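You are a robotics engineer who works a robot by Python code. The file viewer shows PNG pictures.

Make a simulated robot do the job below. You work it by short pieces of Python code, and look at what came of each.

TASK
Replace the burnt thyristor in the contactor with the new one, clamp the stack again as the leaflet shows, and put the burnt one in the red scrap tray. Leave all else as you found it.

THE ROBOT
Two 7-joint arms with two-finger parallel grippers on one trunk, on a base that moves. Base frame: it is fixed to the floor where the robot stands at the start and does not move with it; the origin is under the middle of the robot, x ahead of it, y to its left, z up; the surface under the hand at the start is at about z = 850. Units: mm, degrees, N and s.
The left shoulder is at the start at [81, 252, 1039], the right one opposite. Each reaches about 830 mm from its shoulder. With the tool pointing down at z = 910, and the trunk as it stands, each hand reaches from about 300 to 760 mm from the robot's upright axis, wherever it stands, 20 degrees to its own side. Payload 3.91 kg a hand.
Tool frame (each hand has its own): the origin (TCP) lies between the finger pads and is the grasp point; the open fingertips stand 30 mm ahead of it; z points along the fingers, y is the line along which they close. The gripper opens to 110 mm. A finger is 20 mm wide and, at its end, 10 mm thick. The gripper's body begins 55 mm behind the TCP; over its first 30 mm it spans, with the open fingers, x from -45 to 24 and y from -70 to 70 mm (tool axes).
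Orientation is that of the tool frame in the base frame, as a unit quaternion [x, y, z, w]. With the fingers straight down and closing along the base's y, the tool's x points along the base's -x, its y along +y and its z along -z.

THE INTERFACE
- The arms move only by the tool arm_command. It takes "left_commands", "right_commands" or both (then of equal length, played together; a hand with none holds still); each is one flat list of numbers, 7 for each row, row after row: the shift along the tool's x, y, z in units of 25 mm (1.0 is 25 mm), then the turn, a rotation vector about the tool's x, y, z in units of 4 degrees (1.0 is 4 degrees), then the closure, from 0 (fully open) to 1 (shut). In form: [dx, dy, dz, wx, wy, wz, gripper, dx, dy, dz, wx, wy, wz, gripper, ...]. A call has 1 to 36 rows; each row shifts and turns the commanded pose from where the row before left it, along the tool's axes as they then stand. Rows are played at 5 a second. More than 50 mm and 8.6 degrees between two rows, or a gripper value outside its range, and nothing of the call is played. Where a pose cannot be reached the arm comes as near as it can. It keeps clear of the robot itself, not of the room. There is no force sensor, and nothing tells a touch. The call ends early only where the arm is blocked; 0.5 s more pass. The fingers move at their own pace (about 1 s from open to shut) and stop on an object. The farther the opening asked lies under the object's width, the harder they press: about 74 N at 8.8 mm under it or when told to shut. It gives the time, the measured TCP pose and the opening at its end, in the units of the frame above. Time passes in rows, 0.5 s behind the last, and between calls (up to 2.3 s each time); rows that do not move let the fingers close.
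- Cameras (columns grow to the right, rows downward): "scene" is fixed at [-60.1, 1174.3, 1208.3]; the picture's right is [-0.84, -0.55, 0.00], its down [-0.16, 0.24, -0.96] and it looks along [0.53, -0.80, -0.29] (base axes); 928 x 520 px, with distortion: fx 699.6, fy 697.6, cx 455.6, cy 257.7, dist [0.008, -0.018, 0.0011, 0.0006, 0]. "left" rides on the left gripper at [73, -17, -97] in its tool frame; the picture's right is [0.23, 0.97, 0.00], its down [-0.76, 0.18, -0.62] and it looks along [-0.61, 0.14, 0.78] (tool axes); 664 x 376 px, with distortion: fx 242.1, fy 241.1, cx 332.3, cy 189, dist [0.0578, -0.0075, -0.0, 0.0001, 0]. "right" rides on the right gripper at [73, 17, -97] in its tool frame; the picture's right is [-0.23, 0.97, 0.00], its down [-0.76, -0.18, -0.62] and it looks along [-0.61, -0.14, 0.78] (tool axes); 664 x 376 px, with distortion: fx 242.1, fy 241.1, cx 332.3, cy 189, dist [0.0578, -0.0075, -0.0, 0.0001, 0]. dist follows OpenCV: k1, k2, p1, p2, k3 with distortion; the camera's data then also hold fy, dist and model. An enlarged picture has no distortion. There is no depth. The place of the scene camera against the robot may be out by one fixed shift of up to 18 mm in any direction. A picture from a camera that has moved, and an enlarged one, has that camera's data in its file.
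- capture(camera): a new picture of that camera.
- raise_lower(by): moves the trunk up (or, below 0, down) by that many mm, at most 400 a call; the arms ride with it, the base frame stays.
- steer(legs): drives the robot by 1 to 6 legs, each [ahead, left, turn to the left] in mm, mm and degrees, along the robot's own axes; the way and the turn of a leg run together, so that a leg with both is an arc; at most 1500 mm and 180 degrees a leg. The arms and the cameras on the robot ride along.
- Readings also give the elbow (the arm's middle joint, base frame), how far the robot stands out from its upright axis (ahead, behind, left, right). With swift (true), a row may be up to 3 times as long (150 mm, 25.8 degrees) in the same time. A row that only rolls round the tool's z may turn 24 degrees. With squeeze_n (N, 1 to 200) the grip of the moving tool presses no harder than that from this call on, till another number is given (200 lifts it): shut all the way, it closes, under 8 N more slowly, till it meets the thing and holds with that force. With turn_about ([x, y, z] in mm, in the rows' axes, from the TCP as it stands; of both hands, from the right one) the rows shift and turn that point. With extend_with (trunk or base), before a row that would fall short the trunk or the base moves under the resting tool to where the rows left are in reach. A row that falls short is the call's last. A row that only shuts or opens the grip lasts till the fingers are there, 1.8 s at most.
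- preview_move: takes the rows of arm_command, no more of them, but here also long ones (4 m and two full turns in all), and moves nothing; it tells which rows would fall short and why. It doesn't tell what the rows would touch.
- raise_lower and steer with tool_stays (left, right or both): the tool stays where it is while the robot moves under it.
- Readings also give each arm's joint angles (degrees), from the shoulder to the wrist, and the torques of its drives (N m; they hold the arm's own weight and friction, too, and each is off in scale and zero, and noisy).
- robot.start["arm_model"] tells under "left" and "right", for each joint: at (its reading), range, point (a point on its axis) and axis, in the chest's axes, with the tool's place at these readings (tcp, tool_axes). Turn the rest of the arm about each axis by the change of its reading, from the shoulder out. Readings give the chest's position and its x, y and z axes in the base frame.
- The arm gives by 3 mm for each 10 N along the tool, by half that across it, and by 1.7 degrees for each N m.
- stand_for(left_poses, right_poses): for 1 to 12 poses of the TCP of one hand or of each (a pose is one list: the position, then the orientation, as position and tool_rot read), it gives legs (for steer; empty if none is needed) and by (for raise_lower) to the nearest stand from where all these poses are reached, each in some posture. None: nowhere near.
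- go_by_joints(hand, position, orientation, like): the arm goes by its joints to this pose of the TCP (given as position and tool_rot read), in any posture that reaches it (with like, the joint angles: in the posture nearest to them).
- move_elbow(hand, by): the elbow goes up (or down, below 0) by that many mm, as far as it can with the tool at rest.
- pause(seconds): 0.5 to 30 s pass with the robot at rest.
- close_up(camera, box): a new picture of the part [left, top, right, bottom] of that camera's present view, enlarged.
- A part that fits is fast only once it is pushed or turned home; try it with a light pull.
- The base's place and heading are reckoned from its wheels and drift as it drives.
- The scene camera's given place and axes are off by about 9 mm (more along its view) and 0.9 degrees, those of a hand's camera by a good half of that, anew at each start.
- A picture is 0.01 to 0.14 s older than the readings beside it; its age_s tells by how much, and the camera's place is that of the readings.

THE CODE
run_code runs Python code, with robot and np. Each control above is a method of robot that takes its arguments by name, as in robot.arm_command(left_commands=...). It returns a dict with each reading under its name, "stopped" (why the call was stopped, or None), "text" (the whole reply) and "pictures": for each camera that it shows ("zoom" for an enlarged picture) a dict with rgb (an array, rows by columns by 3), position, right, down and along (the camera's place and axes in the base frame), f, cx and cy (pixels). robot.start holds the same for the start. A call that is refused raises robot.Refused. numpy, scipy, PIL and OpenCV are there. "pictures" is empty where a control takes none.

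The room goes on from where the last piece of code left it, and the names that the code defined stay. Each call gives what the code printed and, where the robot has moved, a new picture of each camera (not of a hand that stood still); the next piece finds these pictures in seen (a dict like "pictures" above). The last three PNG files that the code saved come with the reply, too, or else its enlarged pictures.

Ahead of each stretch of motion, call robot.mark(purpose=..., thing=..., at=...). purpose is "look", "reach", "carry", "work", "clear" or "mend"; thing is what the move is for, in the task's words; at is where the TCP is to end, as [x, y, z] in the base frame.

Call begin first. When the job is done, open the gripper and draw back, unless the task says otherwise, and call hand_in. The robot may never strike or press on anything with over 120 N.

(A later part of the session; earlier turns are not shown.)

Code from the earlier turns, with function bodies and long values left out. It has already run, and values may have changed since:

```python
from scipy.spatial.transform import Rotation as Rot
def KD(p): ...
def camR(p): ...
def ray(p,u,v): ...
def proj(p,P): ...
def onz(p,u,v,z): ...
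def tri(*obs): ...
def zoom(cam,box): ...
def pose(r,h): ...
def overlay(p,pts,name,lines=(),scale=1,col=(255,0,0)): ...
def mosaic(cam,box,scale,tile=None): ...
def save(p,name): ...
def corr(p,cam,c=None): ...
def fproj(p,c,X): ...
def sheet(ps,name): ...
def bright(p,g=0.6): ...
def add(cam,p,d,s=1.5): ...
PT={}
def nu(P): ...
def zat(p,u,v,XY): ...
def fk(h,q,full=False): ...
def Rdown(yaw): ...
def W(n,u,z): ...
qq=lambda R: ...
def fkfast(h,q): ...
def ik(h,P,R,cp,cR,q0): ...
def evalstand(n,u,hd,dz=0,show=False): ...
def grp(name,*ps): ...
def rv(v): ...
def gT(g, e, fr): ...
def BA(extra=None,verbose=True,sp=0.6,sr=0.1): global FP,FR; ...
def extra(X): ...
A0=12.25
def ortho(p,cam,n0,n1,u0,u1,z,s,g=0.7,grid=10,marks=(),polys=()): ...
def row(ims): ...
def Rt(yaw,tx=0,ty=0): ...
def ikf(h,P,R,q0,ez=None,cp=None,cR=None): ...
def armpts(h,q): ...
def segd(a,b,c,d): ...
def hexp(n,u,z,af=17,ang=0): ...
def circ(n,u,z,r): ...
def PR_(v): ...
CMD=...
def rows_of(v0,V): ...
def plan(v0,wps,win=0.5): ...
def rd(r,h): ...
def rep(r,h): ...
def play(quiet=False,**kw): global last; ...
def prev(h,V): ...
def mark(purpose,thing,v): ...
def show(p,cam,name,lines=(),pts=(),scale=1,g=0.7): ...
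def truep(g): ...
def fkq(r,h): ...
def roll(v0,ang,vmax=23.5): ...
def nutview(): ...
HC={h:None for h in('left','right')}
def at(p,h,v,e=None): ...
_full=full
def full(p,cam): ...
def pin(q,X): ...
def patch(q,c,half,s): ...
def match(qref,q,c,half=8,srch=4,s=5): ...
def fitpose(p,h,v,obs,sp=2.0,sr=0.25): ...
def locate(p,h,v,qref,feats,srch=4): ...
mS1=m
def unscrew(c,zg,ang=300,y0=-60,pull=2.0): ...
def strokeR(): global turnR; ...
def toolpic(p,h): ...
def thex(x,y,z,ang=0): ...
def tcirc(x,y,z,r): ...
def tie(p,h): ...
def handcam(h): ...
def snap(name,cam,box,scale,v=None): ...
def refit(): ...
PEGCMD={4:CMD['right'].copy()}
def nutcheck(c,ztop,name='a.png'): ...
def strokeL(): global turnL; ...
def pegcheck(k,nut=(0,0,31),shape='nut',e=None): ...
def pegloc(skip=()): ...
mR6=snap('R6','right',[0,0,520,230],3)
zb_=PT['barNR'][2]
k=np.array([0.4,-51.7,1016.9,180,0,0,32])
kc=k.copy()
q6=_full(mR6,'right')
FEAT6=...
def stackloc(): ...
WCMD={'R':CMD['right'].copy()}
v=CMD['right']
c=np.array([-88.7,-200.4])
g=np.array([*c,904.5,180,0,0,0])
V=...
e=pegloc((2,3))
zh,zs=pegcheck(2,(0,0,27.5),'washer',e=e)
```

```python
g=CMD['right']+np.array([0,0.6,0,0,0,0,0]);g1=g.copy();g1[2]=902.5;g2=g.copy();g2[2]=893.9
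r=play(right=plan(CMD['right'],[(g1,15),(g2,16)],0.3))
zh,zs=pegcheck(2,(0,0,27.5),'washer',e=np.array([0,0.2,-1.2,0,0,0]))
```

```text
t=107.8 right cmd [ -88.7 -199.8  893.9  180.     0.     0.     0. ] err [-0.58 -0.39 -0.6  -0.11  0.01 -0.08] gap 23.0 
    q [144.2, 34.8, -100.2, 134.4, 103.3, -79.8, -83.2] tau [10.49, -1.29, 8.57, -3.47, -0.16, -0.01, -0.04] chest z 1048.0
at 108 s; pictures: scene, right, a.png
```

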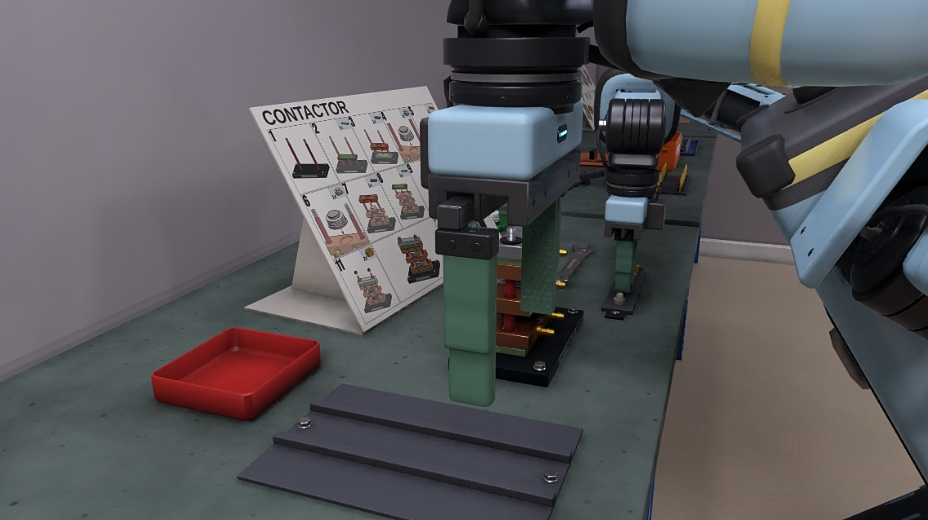

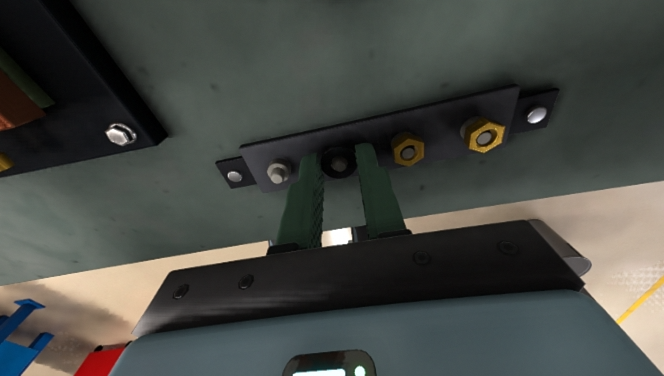

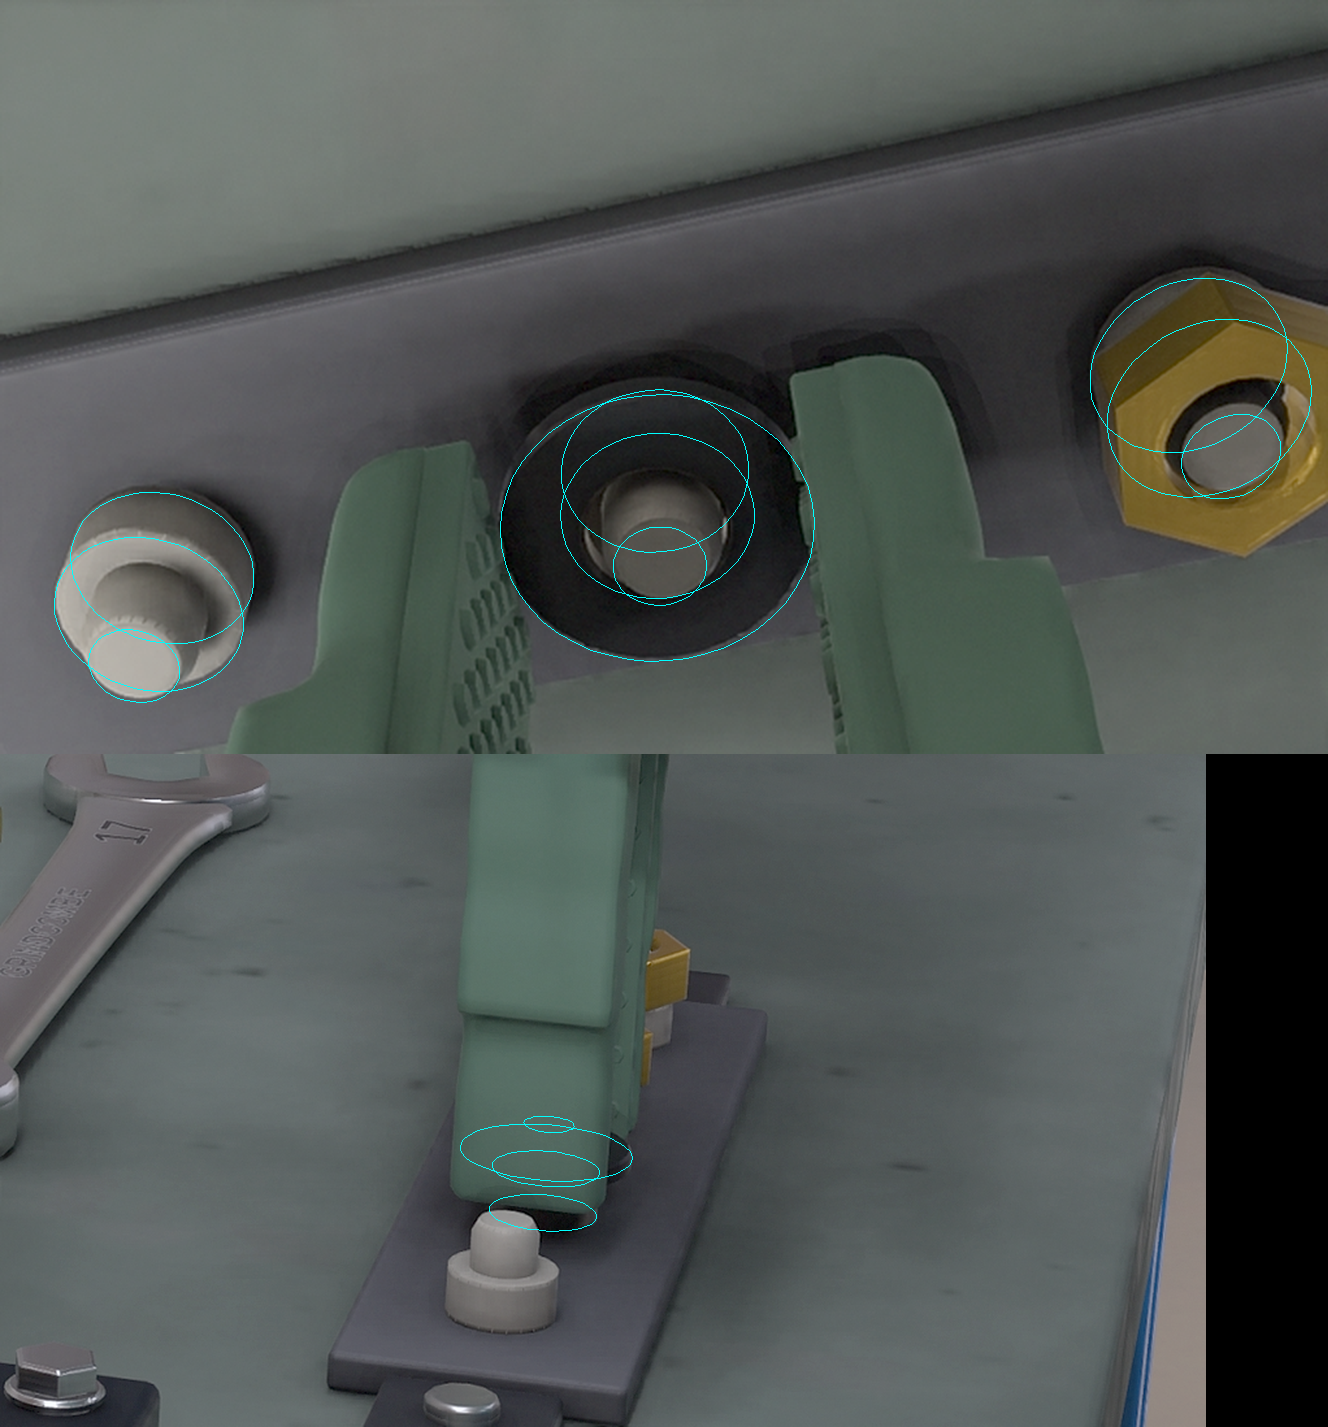

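```python
PEGCMD[2]=CMD['right'].copy()
v=CMD['right'].copy();v[6]=31;v1=v.copy();v1[2]=925
mark('clear','right washer',v1)
play(right=[v],quiet=True)
mark('reach','left washer',[0,48.8,1017.5])
V=plan(v,[(v1,90),([-65,-120,1052,180,0,0,33],200),([0,48.6,1052,180,0,0,33],180),([0,48.6,1030,180,0,0,33],50)]);print(len(V))
r=play(right=V)
e=stackloc()
def washcheck(c,e):
    zh=zoom('right',[290,105,390,190]);zb_=988.45
    L=[circ(*c,zb_+2.6,12),circ(*c,zb_+0.1,12),circ(*c,1003.3,3.8),[W(14.5,40,zb_),W(14.5,64,zb_),W(-14.5,64,zb_),W(-14.5,40,zb_)]]
    overlay(bright(at(zh,'right',CMD['right'],e),0.5),[],'a.png',lines=L,scale=2)
washcheck((0.2,48.8),e)
```

```text
16
t=111.8 right cmd [   0.    48.6 1030.   180.     0.     0.    33. ] err [-0.59  0.88 -0.6  -0.1   0.13 -0.08] gap 32.9 
    q [150.2, -10.4, -89.7, 70.6, 116.3, -94.5, -98.0] tau [13.0, 3.72, 8.78, -5.7, -0.12, 0.0, -0.13] chest z 1051.1
hand err [ 0.65 -0.27  0.51 -0.08  0.03 -0.24] 3.7 6 true [   0.65   48.33 1030.51]
at 112 s; pictures: scene, right, a.png
```

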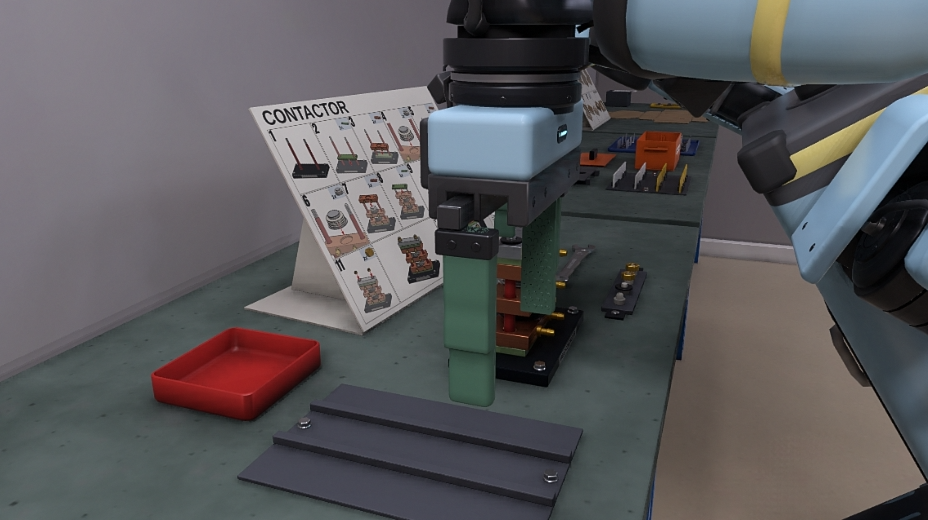

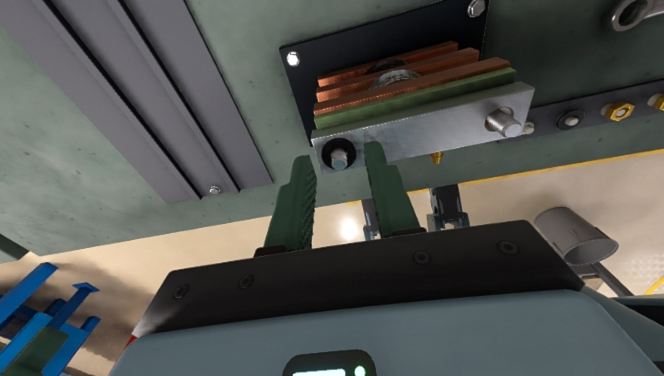

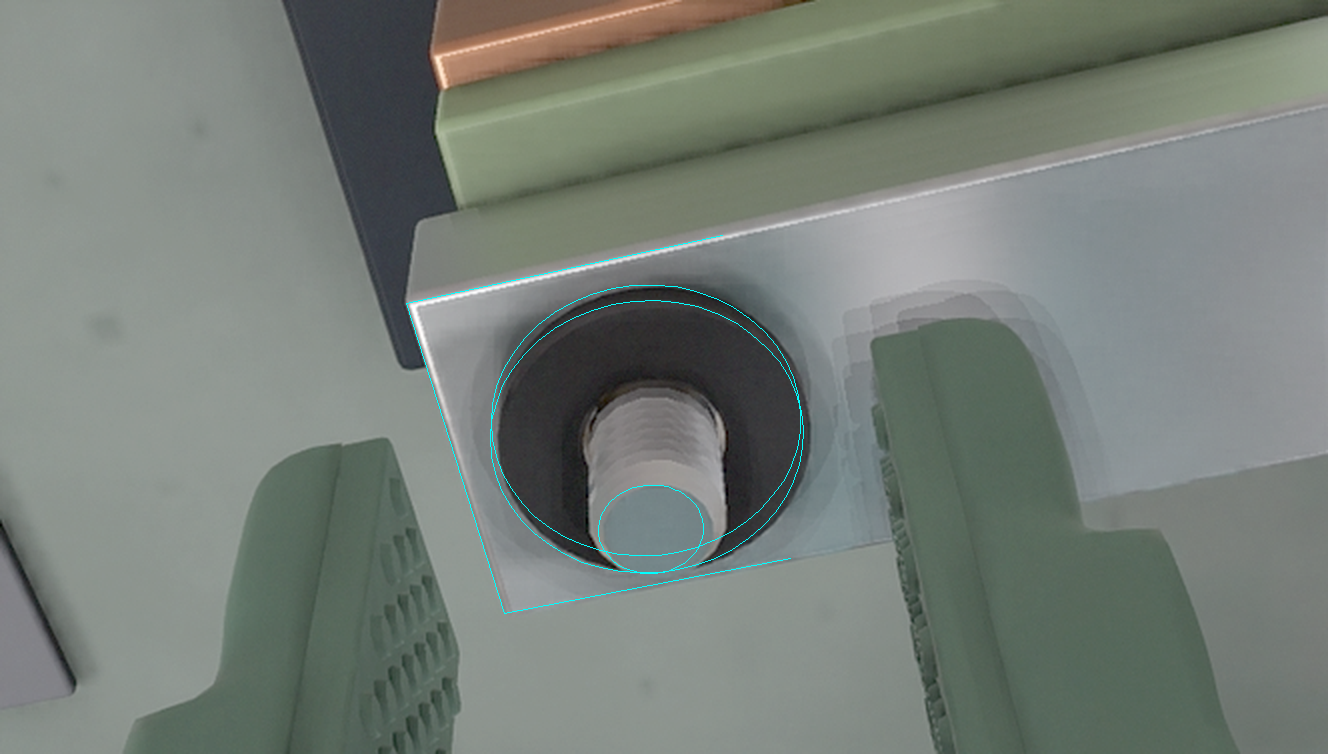

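```python
k=np.array([-0.3,48.6,1017.1,180,0,0,32]);kc=k.copy();kc[6]=0
r=play(right=np.vstack([plan(CMD['right'],[(k,25)],0.4),k,kc]),squeeze_n=40)
zh=zoom('right',[300,125,380,190]);overlay(bright(toolpic(zh,'right'),0.5),[],'a.png',lines=[tcirc(0,0,27.5,12)],scale=1.5)
```

```text
t=113.7 right cmd [  -0.3   48.6 1017.1  180.     0.     0.     0. ] err [-0.13  0.23  1.8  -0.24 -0.09 -0.08] gap 22.6 
    q [150.0, -10.1, -91.3, 72.2, 116.4, -92.6, -97.5] tau [13.2, 3.01, 8.01, -5.4, 0.0, -0.19, -0.08] chest z 1051.1
at 114 s; pictures: scene, right, a.png
```

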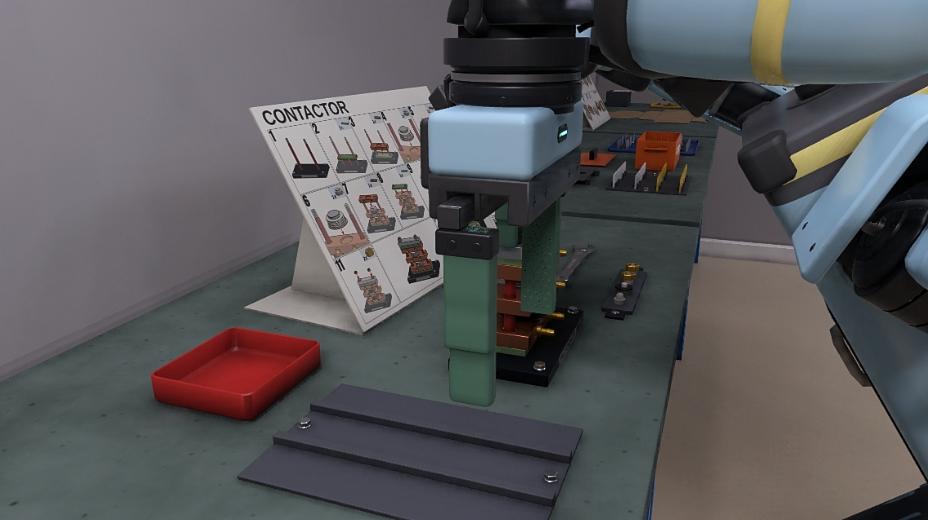

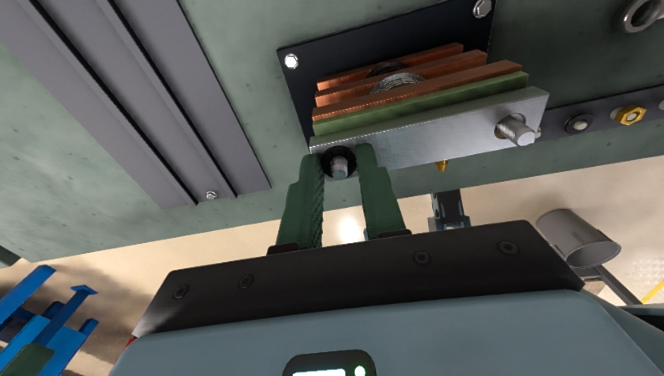

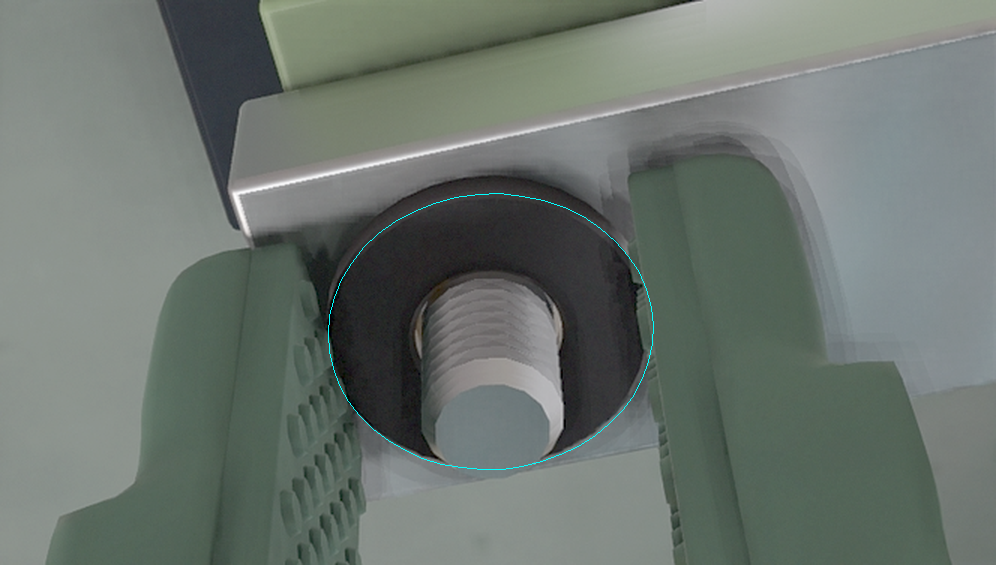

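```python
WCMD['L']=CMD['right'].copy()
v=CMD['right'];c=np.array([-88.7,-158.1]);g=np.array([*c,904.5,180,0,0,0])
mark('carry','left washer',[*c,893])
V=plan(v,[([*v[:2],1020,180,0,0,0],20),([*v[:2],1052,180,0,0,0],40),([-78,-115,1040,180,0,0,0],180),([*c,935,180,0,0,0],180),(g,60)])
r=play(right=V)
e=np.array([0,0.2,-0.8,0,0,0]);zh,zs=pegcheck(1,(0,0,27.5),'washer',e=e)
```

```text
t=117.6 right cmd [ -88.7 -158.1  904.5  180.     0.     0.     0. ] err [ 0.33  0.28  0.3  -0.24 -0.09 -0.08] gap 22.6 
    q [142.8, 26.8, -97.3, 129.5, 104.3, -80.6, -79.6] tau [11.93, -0.7, 9.19, -4.19, -0.08, -0.03, -0.05] chest z 1051.5
at 118 s; pictures: scene, right, a.png
```

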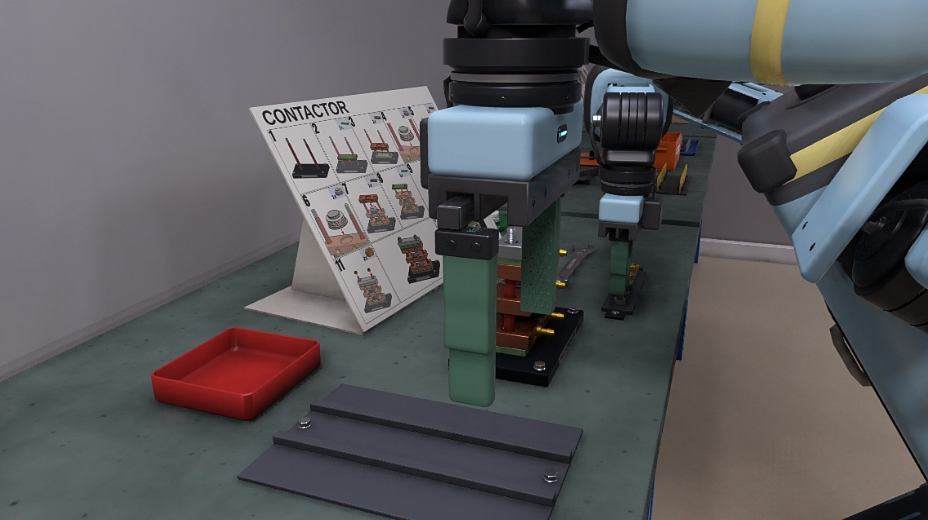

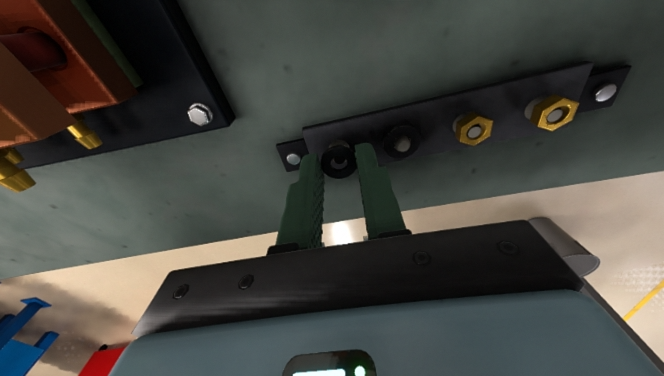

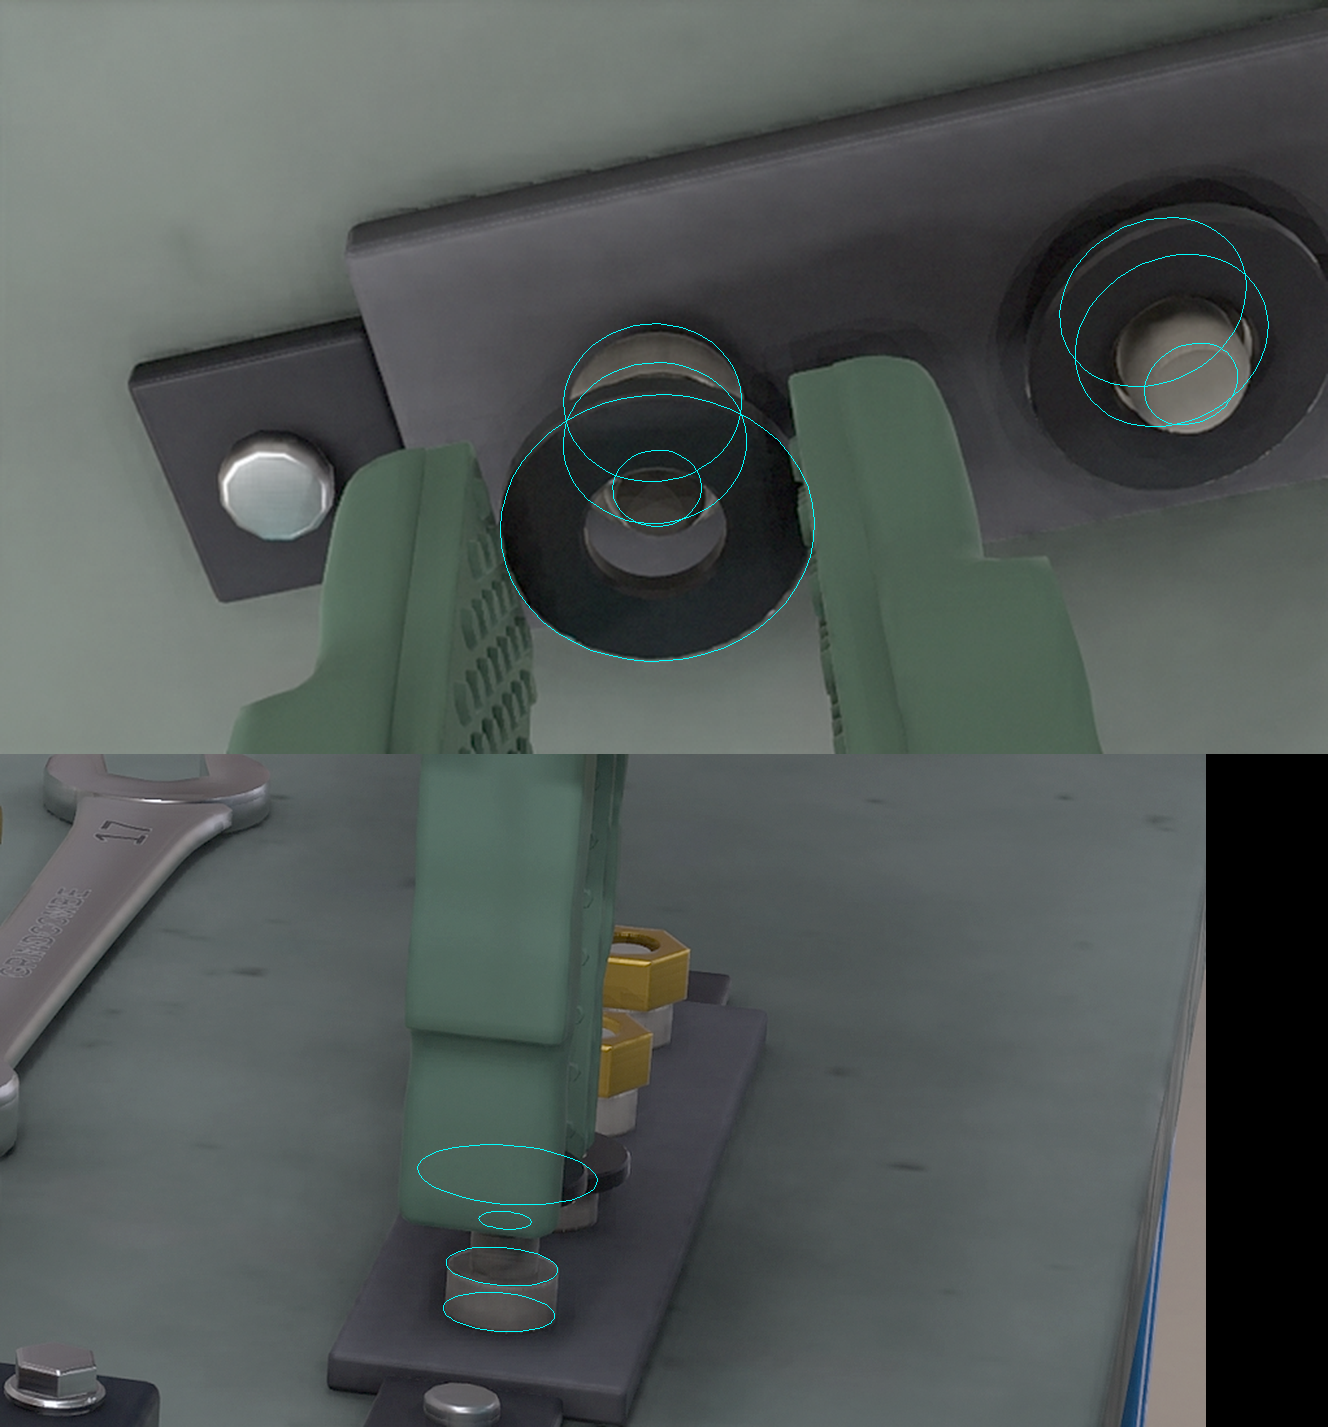

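```python
g=CMD['right']+np.array([-0.9,-0.1,0,0,0,0,0]);g1=g.copy();g1[2]=902.5;g2=g.copy();g2[2]=893.7
r=play(right=plan(CMD['right'],[(g1,15),(g2,16)],0.3))
zh,zs=pegcheck(1,(0,0,27.5),'washer',e=np.array([0.8,0.2,-0.8,0,0,0]))
```

```text
t=118.9 right cmd [ -89.6 -158.2  893.7  180.     0.     0.     0. ] err [-0.83  0.32 -0.5  -0.24 -0.09 -0.08] gap 22.6 
    q [142.7, 26.5, -98.9, 130.3, 103.0, -79.2, -78.7] tau [11.4, -1.0, 9.27, -3.66, -0.1, -0.01, -0.05] chest z 1048.5
at 119 s; pictures: scene, right, a.png
```

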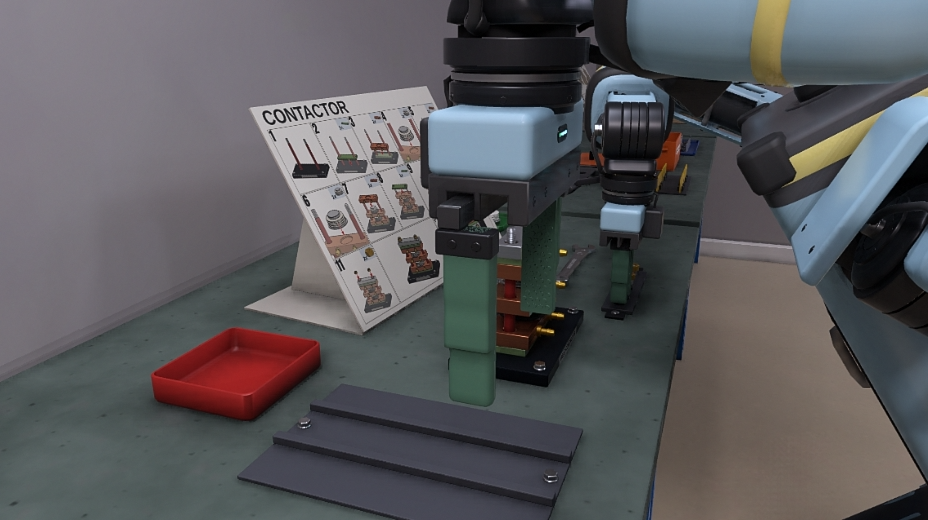

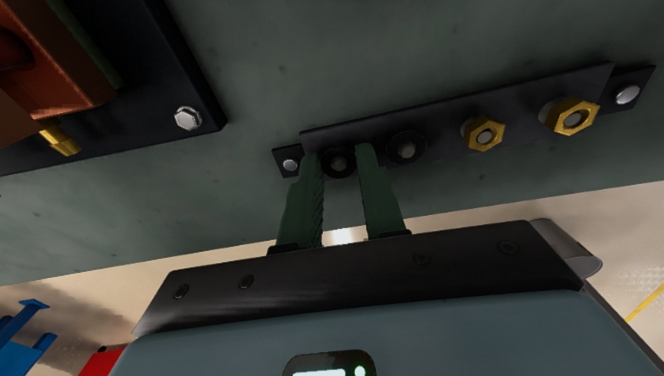

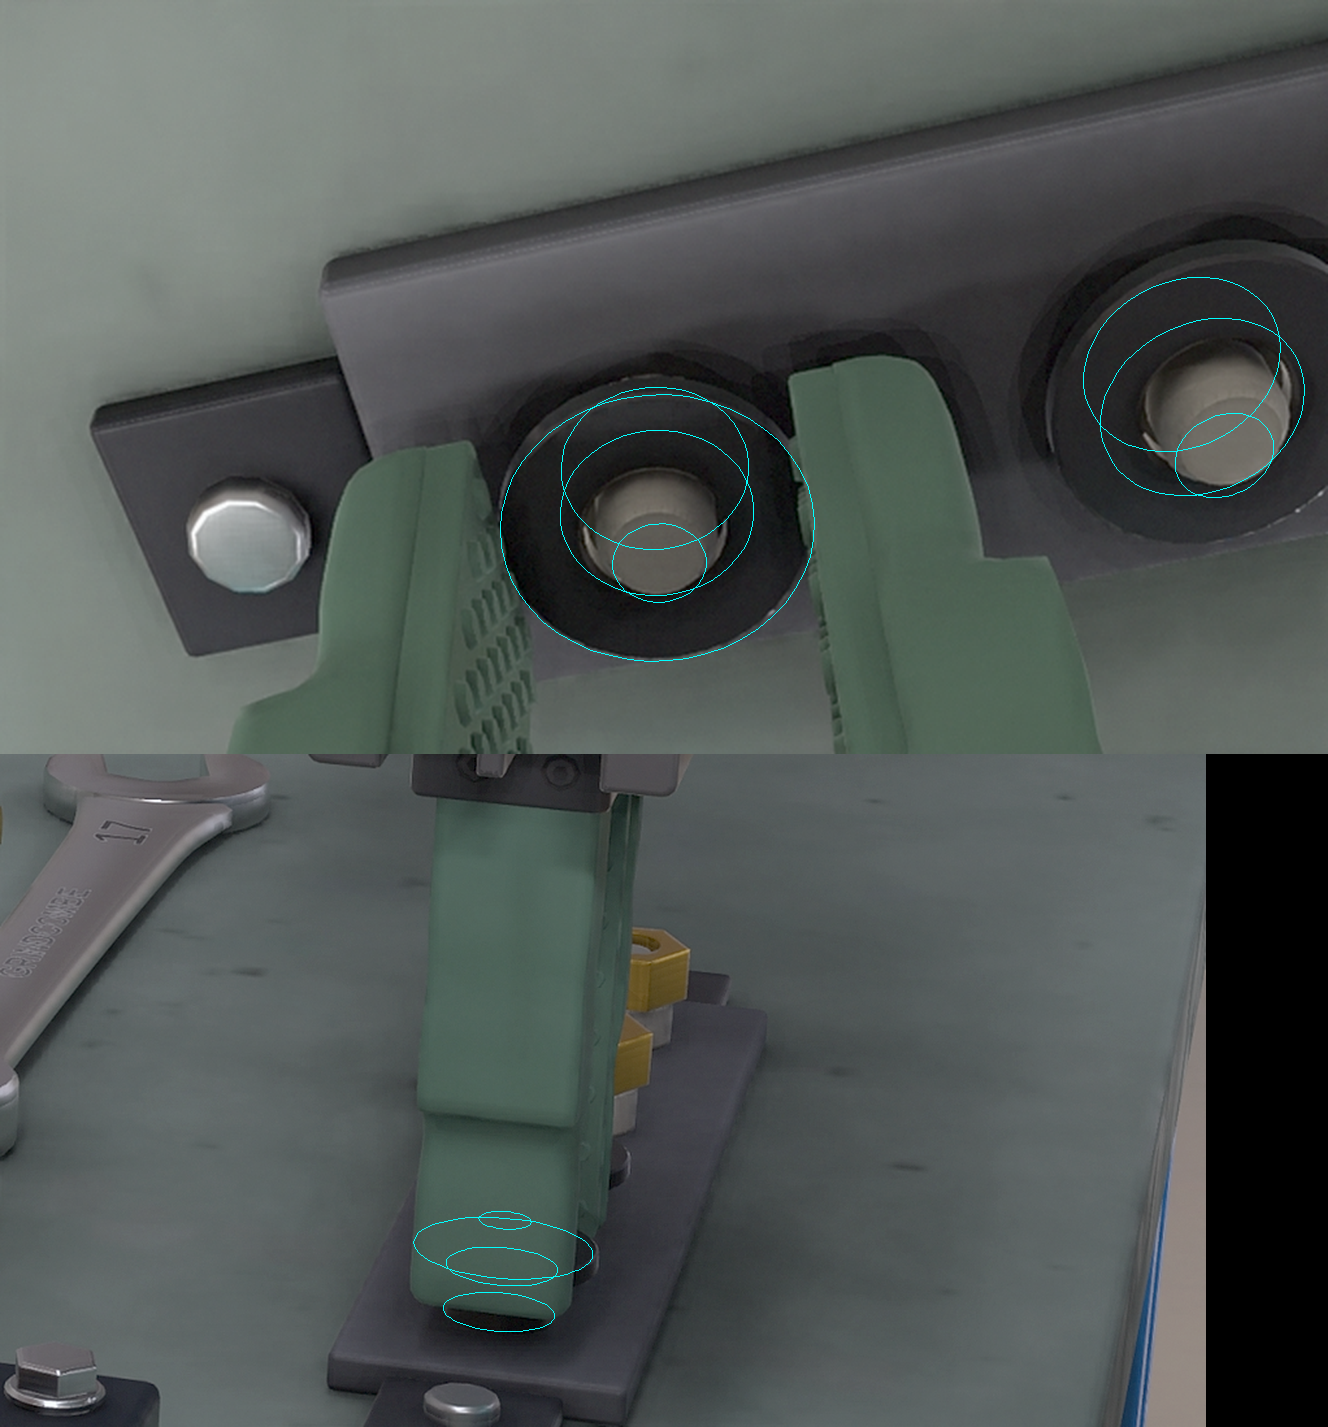

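```python
zg=mosaic('scene',[565,130,700,320],5);P_,R_=PR_(CMD['right'])
def tbox(x0,x1,y0,y1,z):return np.array([[x0,y0,z],[x1,y0,z],[x1,y1,z],[x0,y1,z],[x0,y0,z]])
overlay(bright(full(zg,'scene')),[P_+R_@HC['right'][0]],'a.png',lines=[P_+tbox(-45,24,-70,70,z)@R_.T for z in(-55,-85)])
```

```text
at 119 s; pictures: a.png
```

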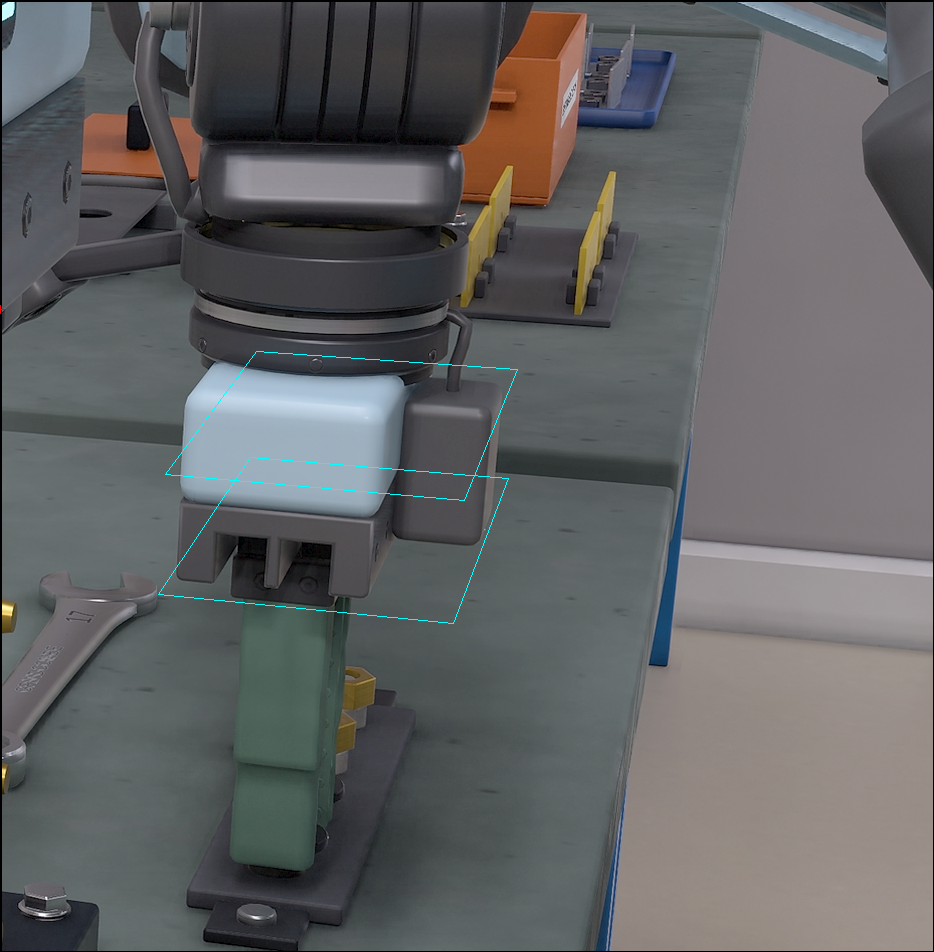

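```python
PEGCMD[1]=CMD['right'].copy()
v=CMD['right'].copy();v[6]=31;v1=v.copy();v1[2]=925
mark('clear','left washer',v1)
play(right=[v],quiet=True)
g=np.array([208,-508,955,110,0,0,58])
mark('reach','new thyristor',g)
V=plan(v,[(v1,90),([-20,-330,975,150,0,0,45],200),([150,-500,975,120,0,0,55],200),(g,120)]);print(len(V))
r=play(right=V,squeeze_n=200)
cp1=np.array(r['chest position']);cR1=np.array(r['chest axes']).T
q0=np.array(r['left_joint angles']);print(q0,nu(np.array(r['left_position'])))
for tgt in [(0,110,1075),(0,60,1070)]:
    q,e=ikf('left',W(*tgt),Rt(A0-90),np.array([150,45,-88,110,116,-100,-60.]),1165);print(q,e)
    for s in np.linspace(0,1,7):
        qs=q0+(q-q0)*s;A=armpts('left',qs);R_=cR1@fkfast('left',qs)[1];print('   ',nu(A[3]).round(0),nu(A[1]).round(0),round(np.degrees(np.arccos(-R_[2,2]))))
```

```text
18
t=123.5 right cmd [ 208. -508.  955.  110.    0.    0.   58.] err [-0.02 -1.4  -0.8  -0.24 -0.1   0.01] gap 57.5 
    q [140.1, 41.7, -103.8, 53.7, 101.2, -95.2, -99.0] tau [17.4, -2.78, 8.09, -3.61, -0.14, 0.01, -0.05] chest z 1052.3
[ 59.3 116.3  -5.2 113.9 121.2 -99.6  19.3] [ -99.66  389.23 1059.5 ]
[ 151.06   43.56  -84.21  108.17  117.66 -106.37  -20.21] 4.984467079337458e-05
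code55:15: RuntimeWarning: invalid value encountered in arccos
  qs=q0+(q-q0)*s;A=armpts('left',qs);R_=cR1@fkfast('left',qs)[1];print('   ',nu(A[3]).round(0),nu(A[1]).round(0),round(np.degrees(np.arccos(-R_[2,2]))))
Traceback (most recent call last):
  File "code55", line 15, in <module>
    qs=q0+(q-q0)*s;A=armpts('left',qs);R_=cR1@fkfast('left',qs)[1];print('   ',nu(A[3]).round(0),nu(A[1]).round(0),round(np.degrees(np.arccos(-R_[2,2]))))
                                                                                                                   ~~~~~^^^^^^^^^^^^^^^^^^^^^^^^^^^^^^^^^
ValueError: cannot convert float NaN to integer
at 124 s; pictures: scene, right
```

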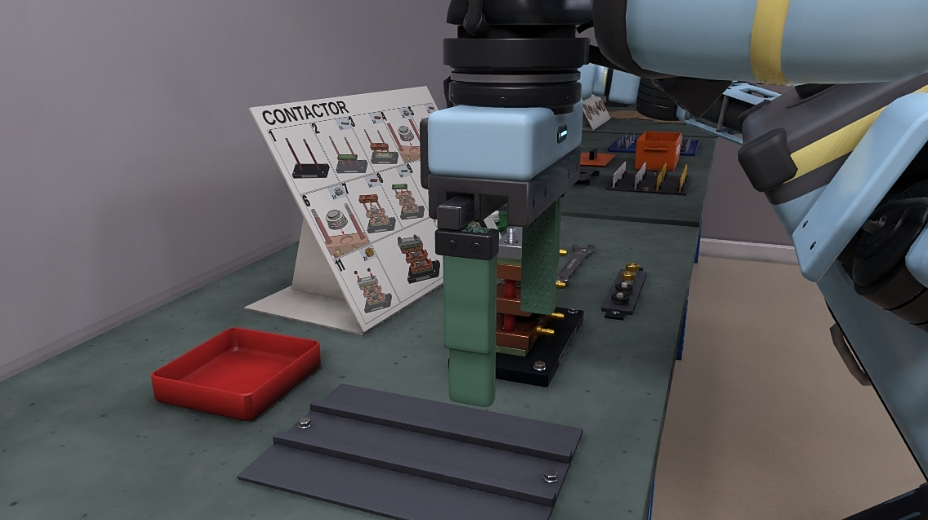

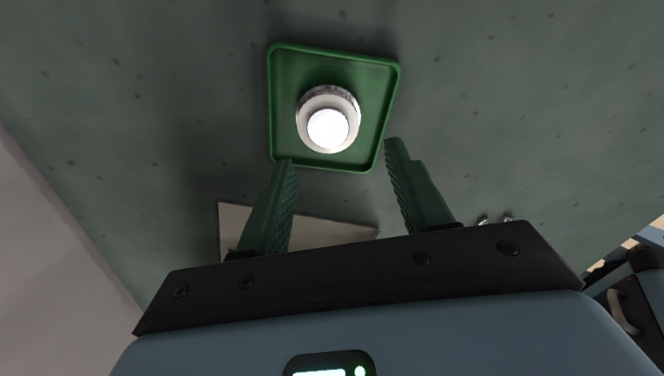

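```python
for tgt in [(0,110,1075),(0,60,1070)]:
    q,e=ikf('left',W(*tgt),Rt(A0-90),np.array([150,45,-88,110,116,-100,-60.]),1165);print(q,e)
    for s in np.linspace(0,1,7):
        qs=q0+(q-q0)*s;A=armpts('left',qs);R_=cR1@fkfast('left',qs)[1];print('   ',nu(A[3]).round(0),nu(A[1]).round(0),round(np.degrees(np.arccos(min(1,-R_[2,2])))))
V=plan(CMD['left'],[([0,0,1050,-90,0,0,50],200),([0,0,1010,-90,0,0,50],60)])
print(robot.preview_move(left_commands=rows_of(CMD['left'],V))['text'])
```

```text
[ 151.06   43.56  -84.21  108.17  117.66 -106.37  -20.21] 4.984467079337458e-05
    [-100.  390. 1062.] [-392.  466. 1185.] 0
    [ -90.  385. 1028.] [-382.  491. 1114.] 12
    [ -62.  349. 1006.] [-339.  499. 1060.] 21
    [ -30.  293. 1005.] [-274.  490. 1037.] 25
    [  -7.  226. 1022.] [-206.  465. 1049.] 22
    [   2.  162. 1048.] [-152.  425. 1096.] 14
    [   0.  110. 1075.] [-125.  374. 1165.] 0
[ 148.15   35.91  -81.35  106.52  116.6  -105.48  -14.08] 5.9821495026184644e-05
    [-100.  390. 1062.] [-392.  466. 1185.] 0
    [ -86.  382. 1025.] [-377.  493. 1109.] 13
    [ -53.  340. 1002.] [-326.  499. 1052.] 23
    [ -18.  274. 1002.] [-254.  484. 1028.] 27
    [   4.  197. 1020.] [-180.  450. 1043.] 24
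    [   9.  122. 1046.] [-123.  400. 1093.] 15
    [   0.   60. 1070.] [ -97.  337. 1165.] 0
left hand would fall short: row 13, 14 (row 13: joint 2 at its end (1 is at the shoulder); short by 19.0 mm and 4.0 degrees; another posture of the arm reaches the last pose; with extend_with the robot looks for a place from which the rows are in reach)
at 124 s; pictures: scene
```

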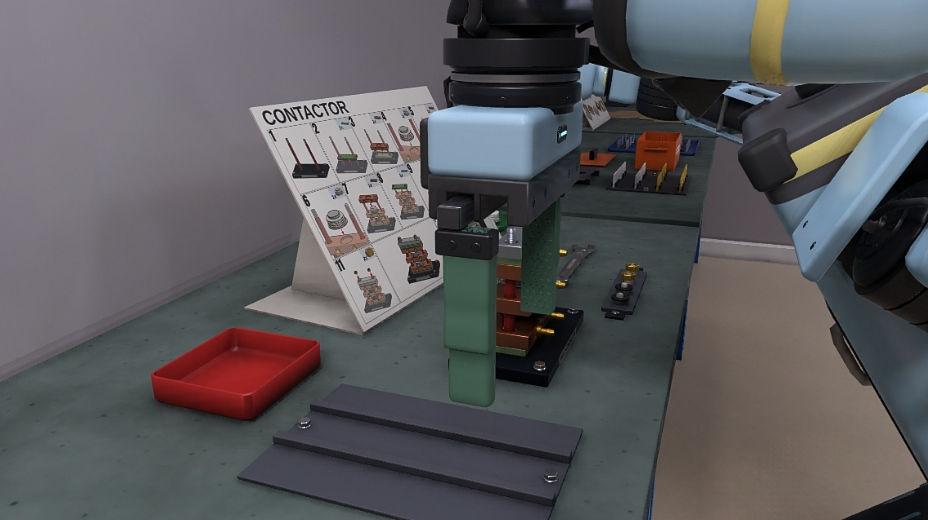

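```python
tg=np.array([0,115,1090,-90,0,0,110.])
q,e=ikf('left',W(*tg[:3]),Rt(A0-90),np.array([150,45,-88,110,116,-100,-20.]),1180);print(q,e)
mark('reach','steel bar',tg)
P_,R_=PR_(tg)
r=robot.go_by_joints(hand='left',position=[float(x) for x in P_],orientation=[float(x) for x in Rot.from_matrix(R_).as_quat()],like=[float(x) for x in q]);last=r
print(r['text']);CMD['left']=tg.copy();rep(r,'left')
```

```text
[ 155.27   43.68  -87.37  106.38  119.9  -106.18  -22.32] 9.783054019374808e-06
time_s: 127.8
left_position: [277.2, 623.7, 1090.0]
left_tool_rot: [0.628, 0.778, -0.002, 0.002]
left_finger_gap: 109.8
left_joint angles: [155.2, 43.8, -86.4, 106.0, 120.1, -106.9, -22.2]
left_joint torques: [12.34, -3.09, 6.57, -3.81, 0.06, -0.02, 0.02]
left_elbow: [90.7, 848.4, 1176.7]
right_position: [612.8, 56.6, 955.8]
right_tool_rot: [0.876, -0.483, 0.003, 0.001]
right_finger_gap: 57.5
right_joint angles: [142.3, 41.5, -107.2, 53.9, 103.6, -94.3, -99.2]
right_joint torques: [16.54, -3.32, 8.06, -3.54, -0.07, -0.03, -0.05]
right_elbow: [319.1, -35.3, 1117.5]
trunk travel left (down, up): [-300.0, 214.0]
robot x, y, heading: [-106.0, 330.4, 12.2]
stands out: [705.0, 316.0, 528.0, 522.0]
chest position: [-43.1, 346.9, 1048.4]
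chest axes: [[0.8134, 0.1754, -0.5547], [-0.2108, 0.9775, -0.0001], [0.5422, 0.117, 0.8321]]
t=127.8 left cmd [   0.  115. 1090.  -90.    0.    0.  110.] err [-1.26  1.14  0.   -0.32  0.03 -0.07] gap 109.8 
    q [155.2, 43.8, -86.4, 106.0, 120.1, -106.9, -22.2] tau [12.34, -3.09, 6.57, -3.81, 0.06, -0.02, 0.02] chest z 1048.4
at 128 s; pictures: scene, left
```

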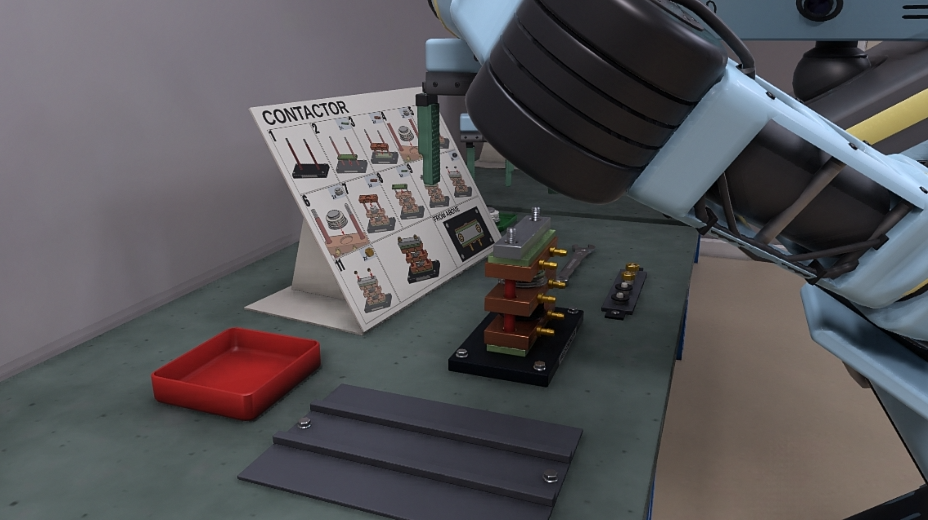

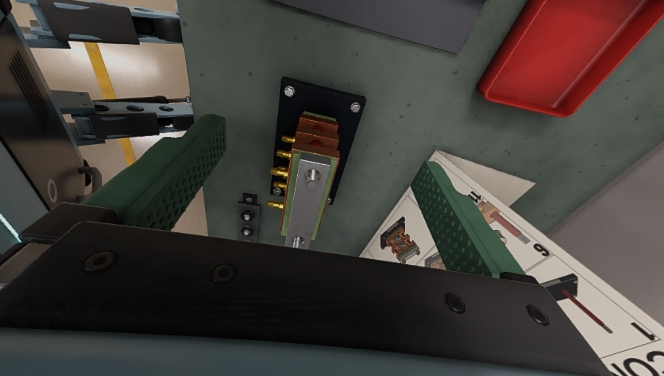

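```python
mL2=snap('L2','left',[200,0,664,270],3);save(bright(mL2),'a.png')
def pred(m,h,names=None):
    q=at(m,h,CMD[h]);H,Wd=m['rgb'].shape[:2];o={}
    for n in (names or PT):
        u,v=pin(q,PT[n])
        if 0<u<Wd and 0<v<H:o[n]=(round(u),round(v))
    print(o)
pred(mL2,'left')
mark('reach','steel bar',[0,-1,1008])
V=plan(CMD['left'],[([0,-1,1048,-90,0,0,46],150),([0,-1,1035,-90,0,0,46],60)])
r=play(left=V)
mL3=snap('L3','left',[100,0,664,260],3);save(bright(mL3),'b.png');pred(mL3,'left')
```

```text
{'rodL': (337, 538), 'rodR': (290, 735), 'barNL': (302, 464), 'barFL': (393, 481), 'barNR': (255, 724), 'grNL': (284, 443), 'grNR': (244, 689), 'cuNL': (277, 433), 'cuNR': (240, 676), 'restFR': (763, 156), 'lf0': (704, 462), 'lf1': (623, 574), 'lf2': (504, 737), 'faBL': (493, 774), 'bNR': (232, 564), 'bNL': (268, 267), 'peg1': (143, 641), 'peg2': (141, 686), 'peg3': (140, 726), 'peg4': (139, 762), 'pbolt1': (150, 586), 'bFL': (466, 314), 'cu2NL': (289, 382), 'cu1NL': (301, 341), 'baseNR': (212, 568), 'bFR': (382, 592)}
t=130.1 left cmd [   0.   -1. 1035.  -90.    0.    0.   46.] err [-0.8  -0.44 -0.2   0.09  0.07  0.25] gap 46.4 
    q [150.9, 27.6, -89.5, 105.6, 117.0, -96.0, -10.1] tau [13.83, -0.74, 6.81, -3.67, -0.06, 0.12, 0.0] chest z 1048.8
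{'rodL': (743, 172), 'rodR': (624, 626), 'barNL': (672, 23), 'barFL': (849, 73), 'barNR': (563, 620), 'grNL': (629, 27), 'grNR': (546, 569), 'cuNL': (615, 25), 'cuNR': (538, 552), 'lf0': (1204, 269), 'lf1': (1060, 453), 'lf2': (872, 690), 'faBL': (856, 739), 'bNR': (524, 433), 'peg1': (404, 551), 'peg2': (404, 616), 'peg3': (404, 673), 'peg4': (404, 723), 'pbolt1': (413, 474), 'cu2NL': (625, 15), 'cu1NL': (636, 7), 'baseNR': (496, 443), 'bFR': (730, 476)}
at 130 s; pictures: scene, left, a.png, b.png
```

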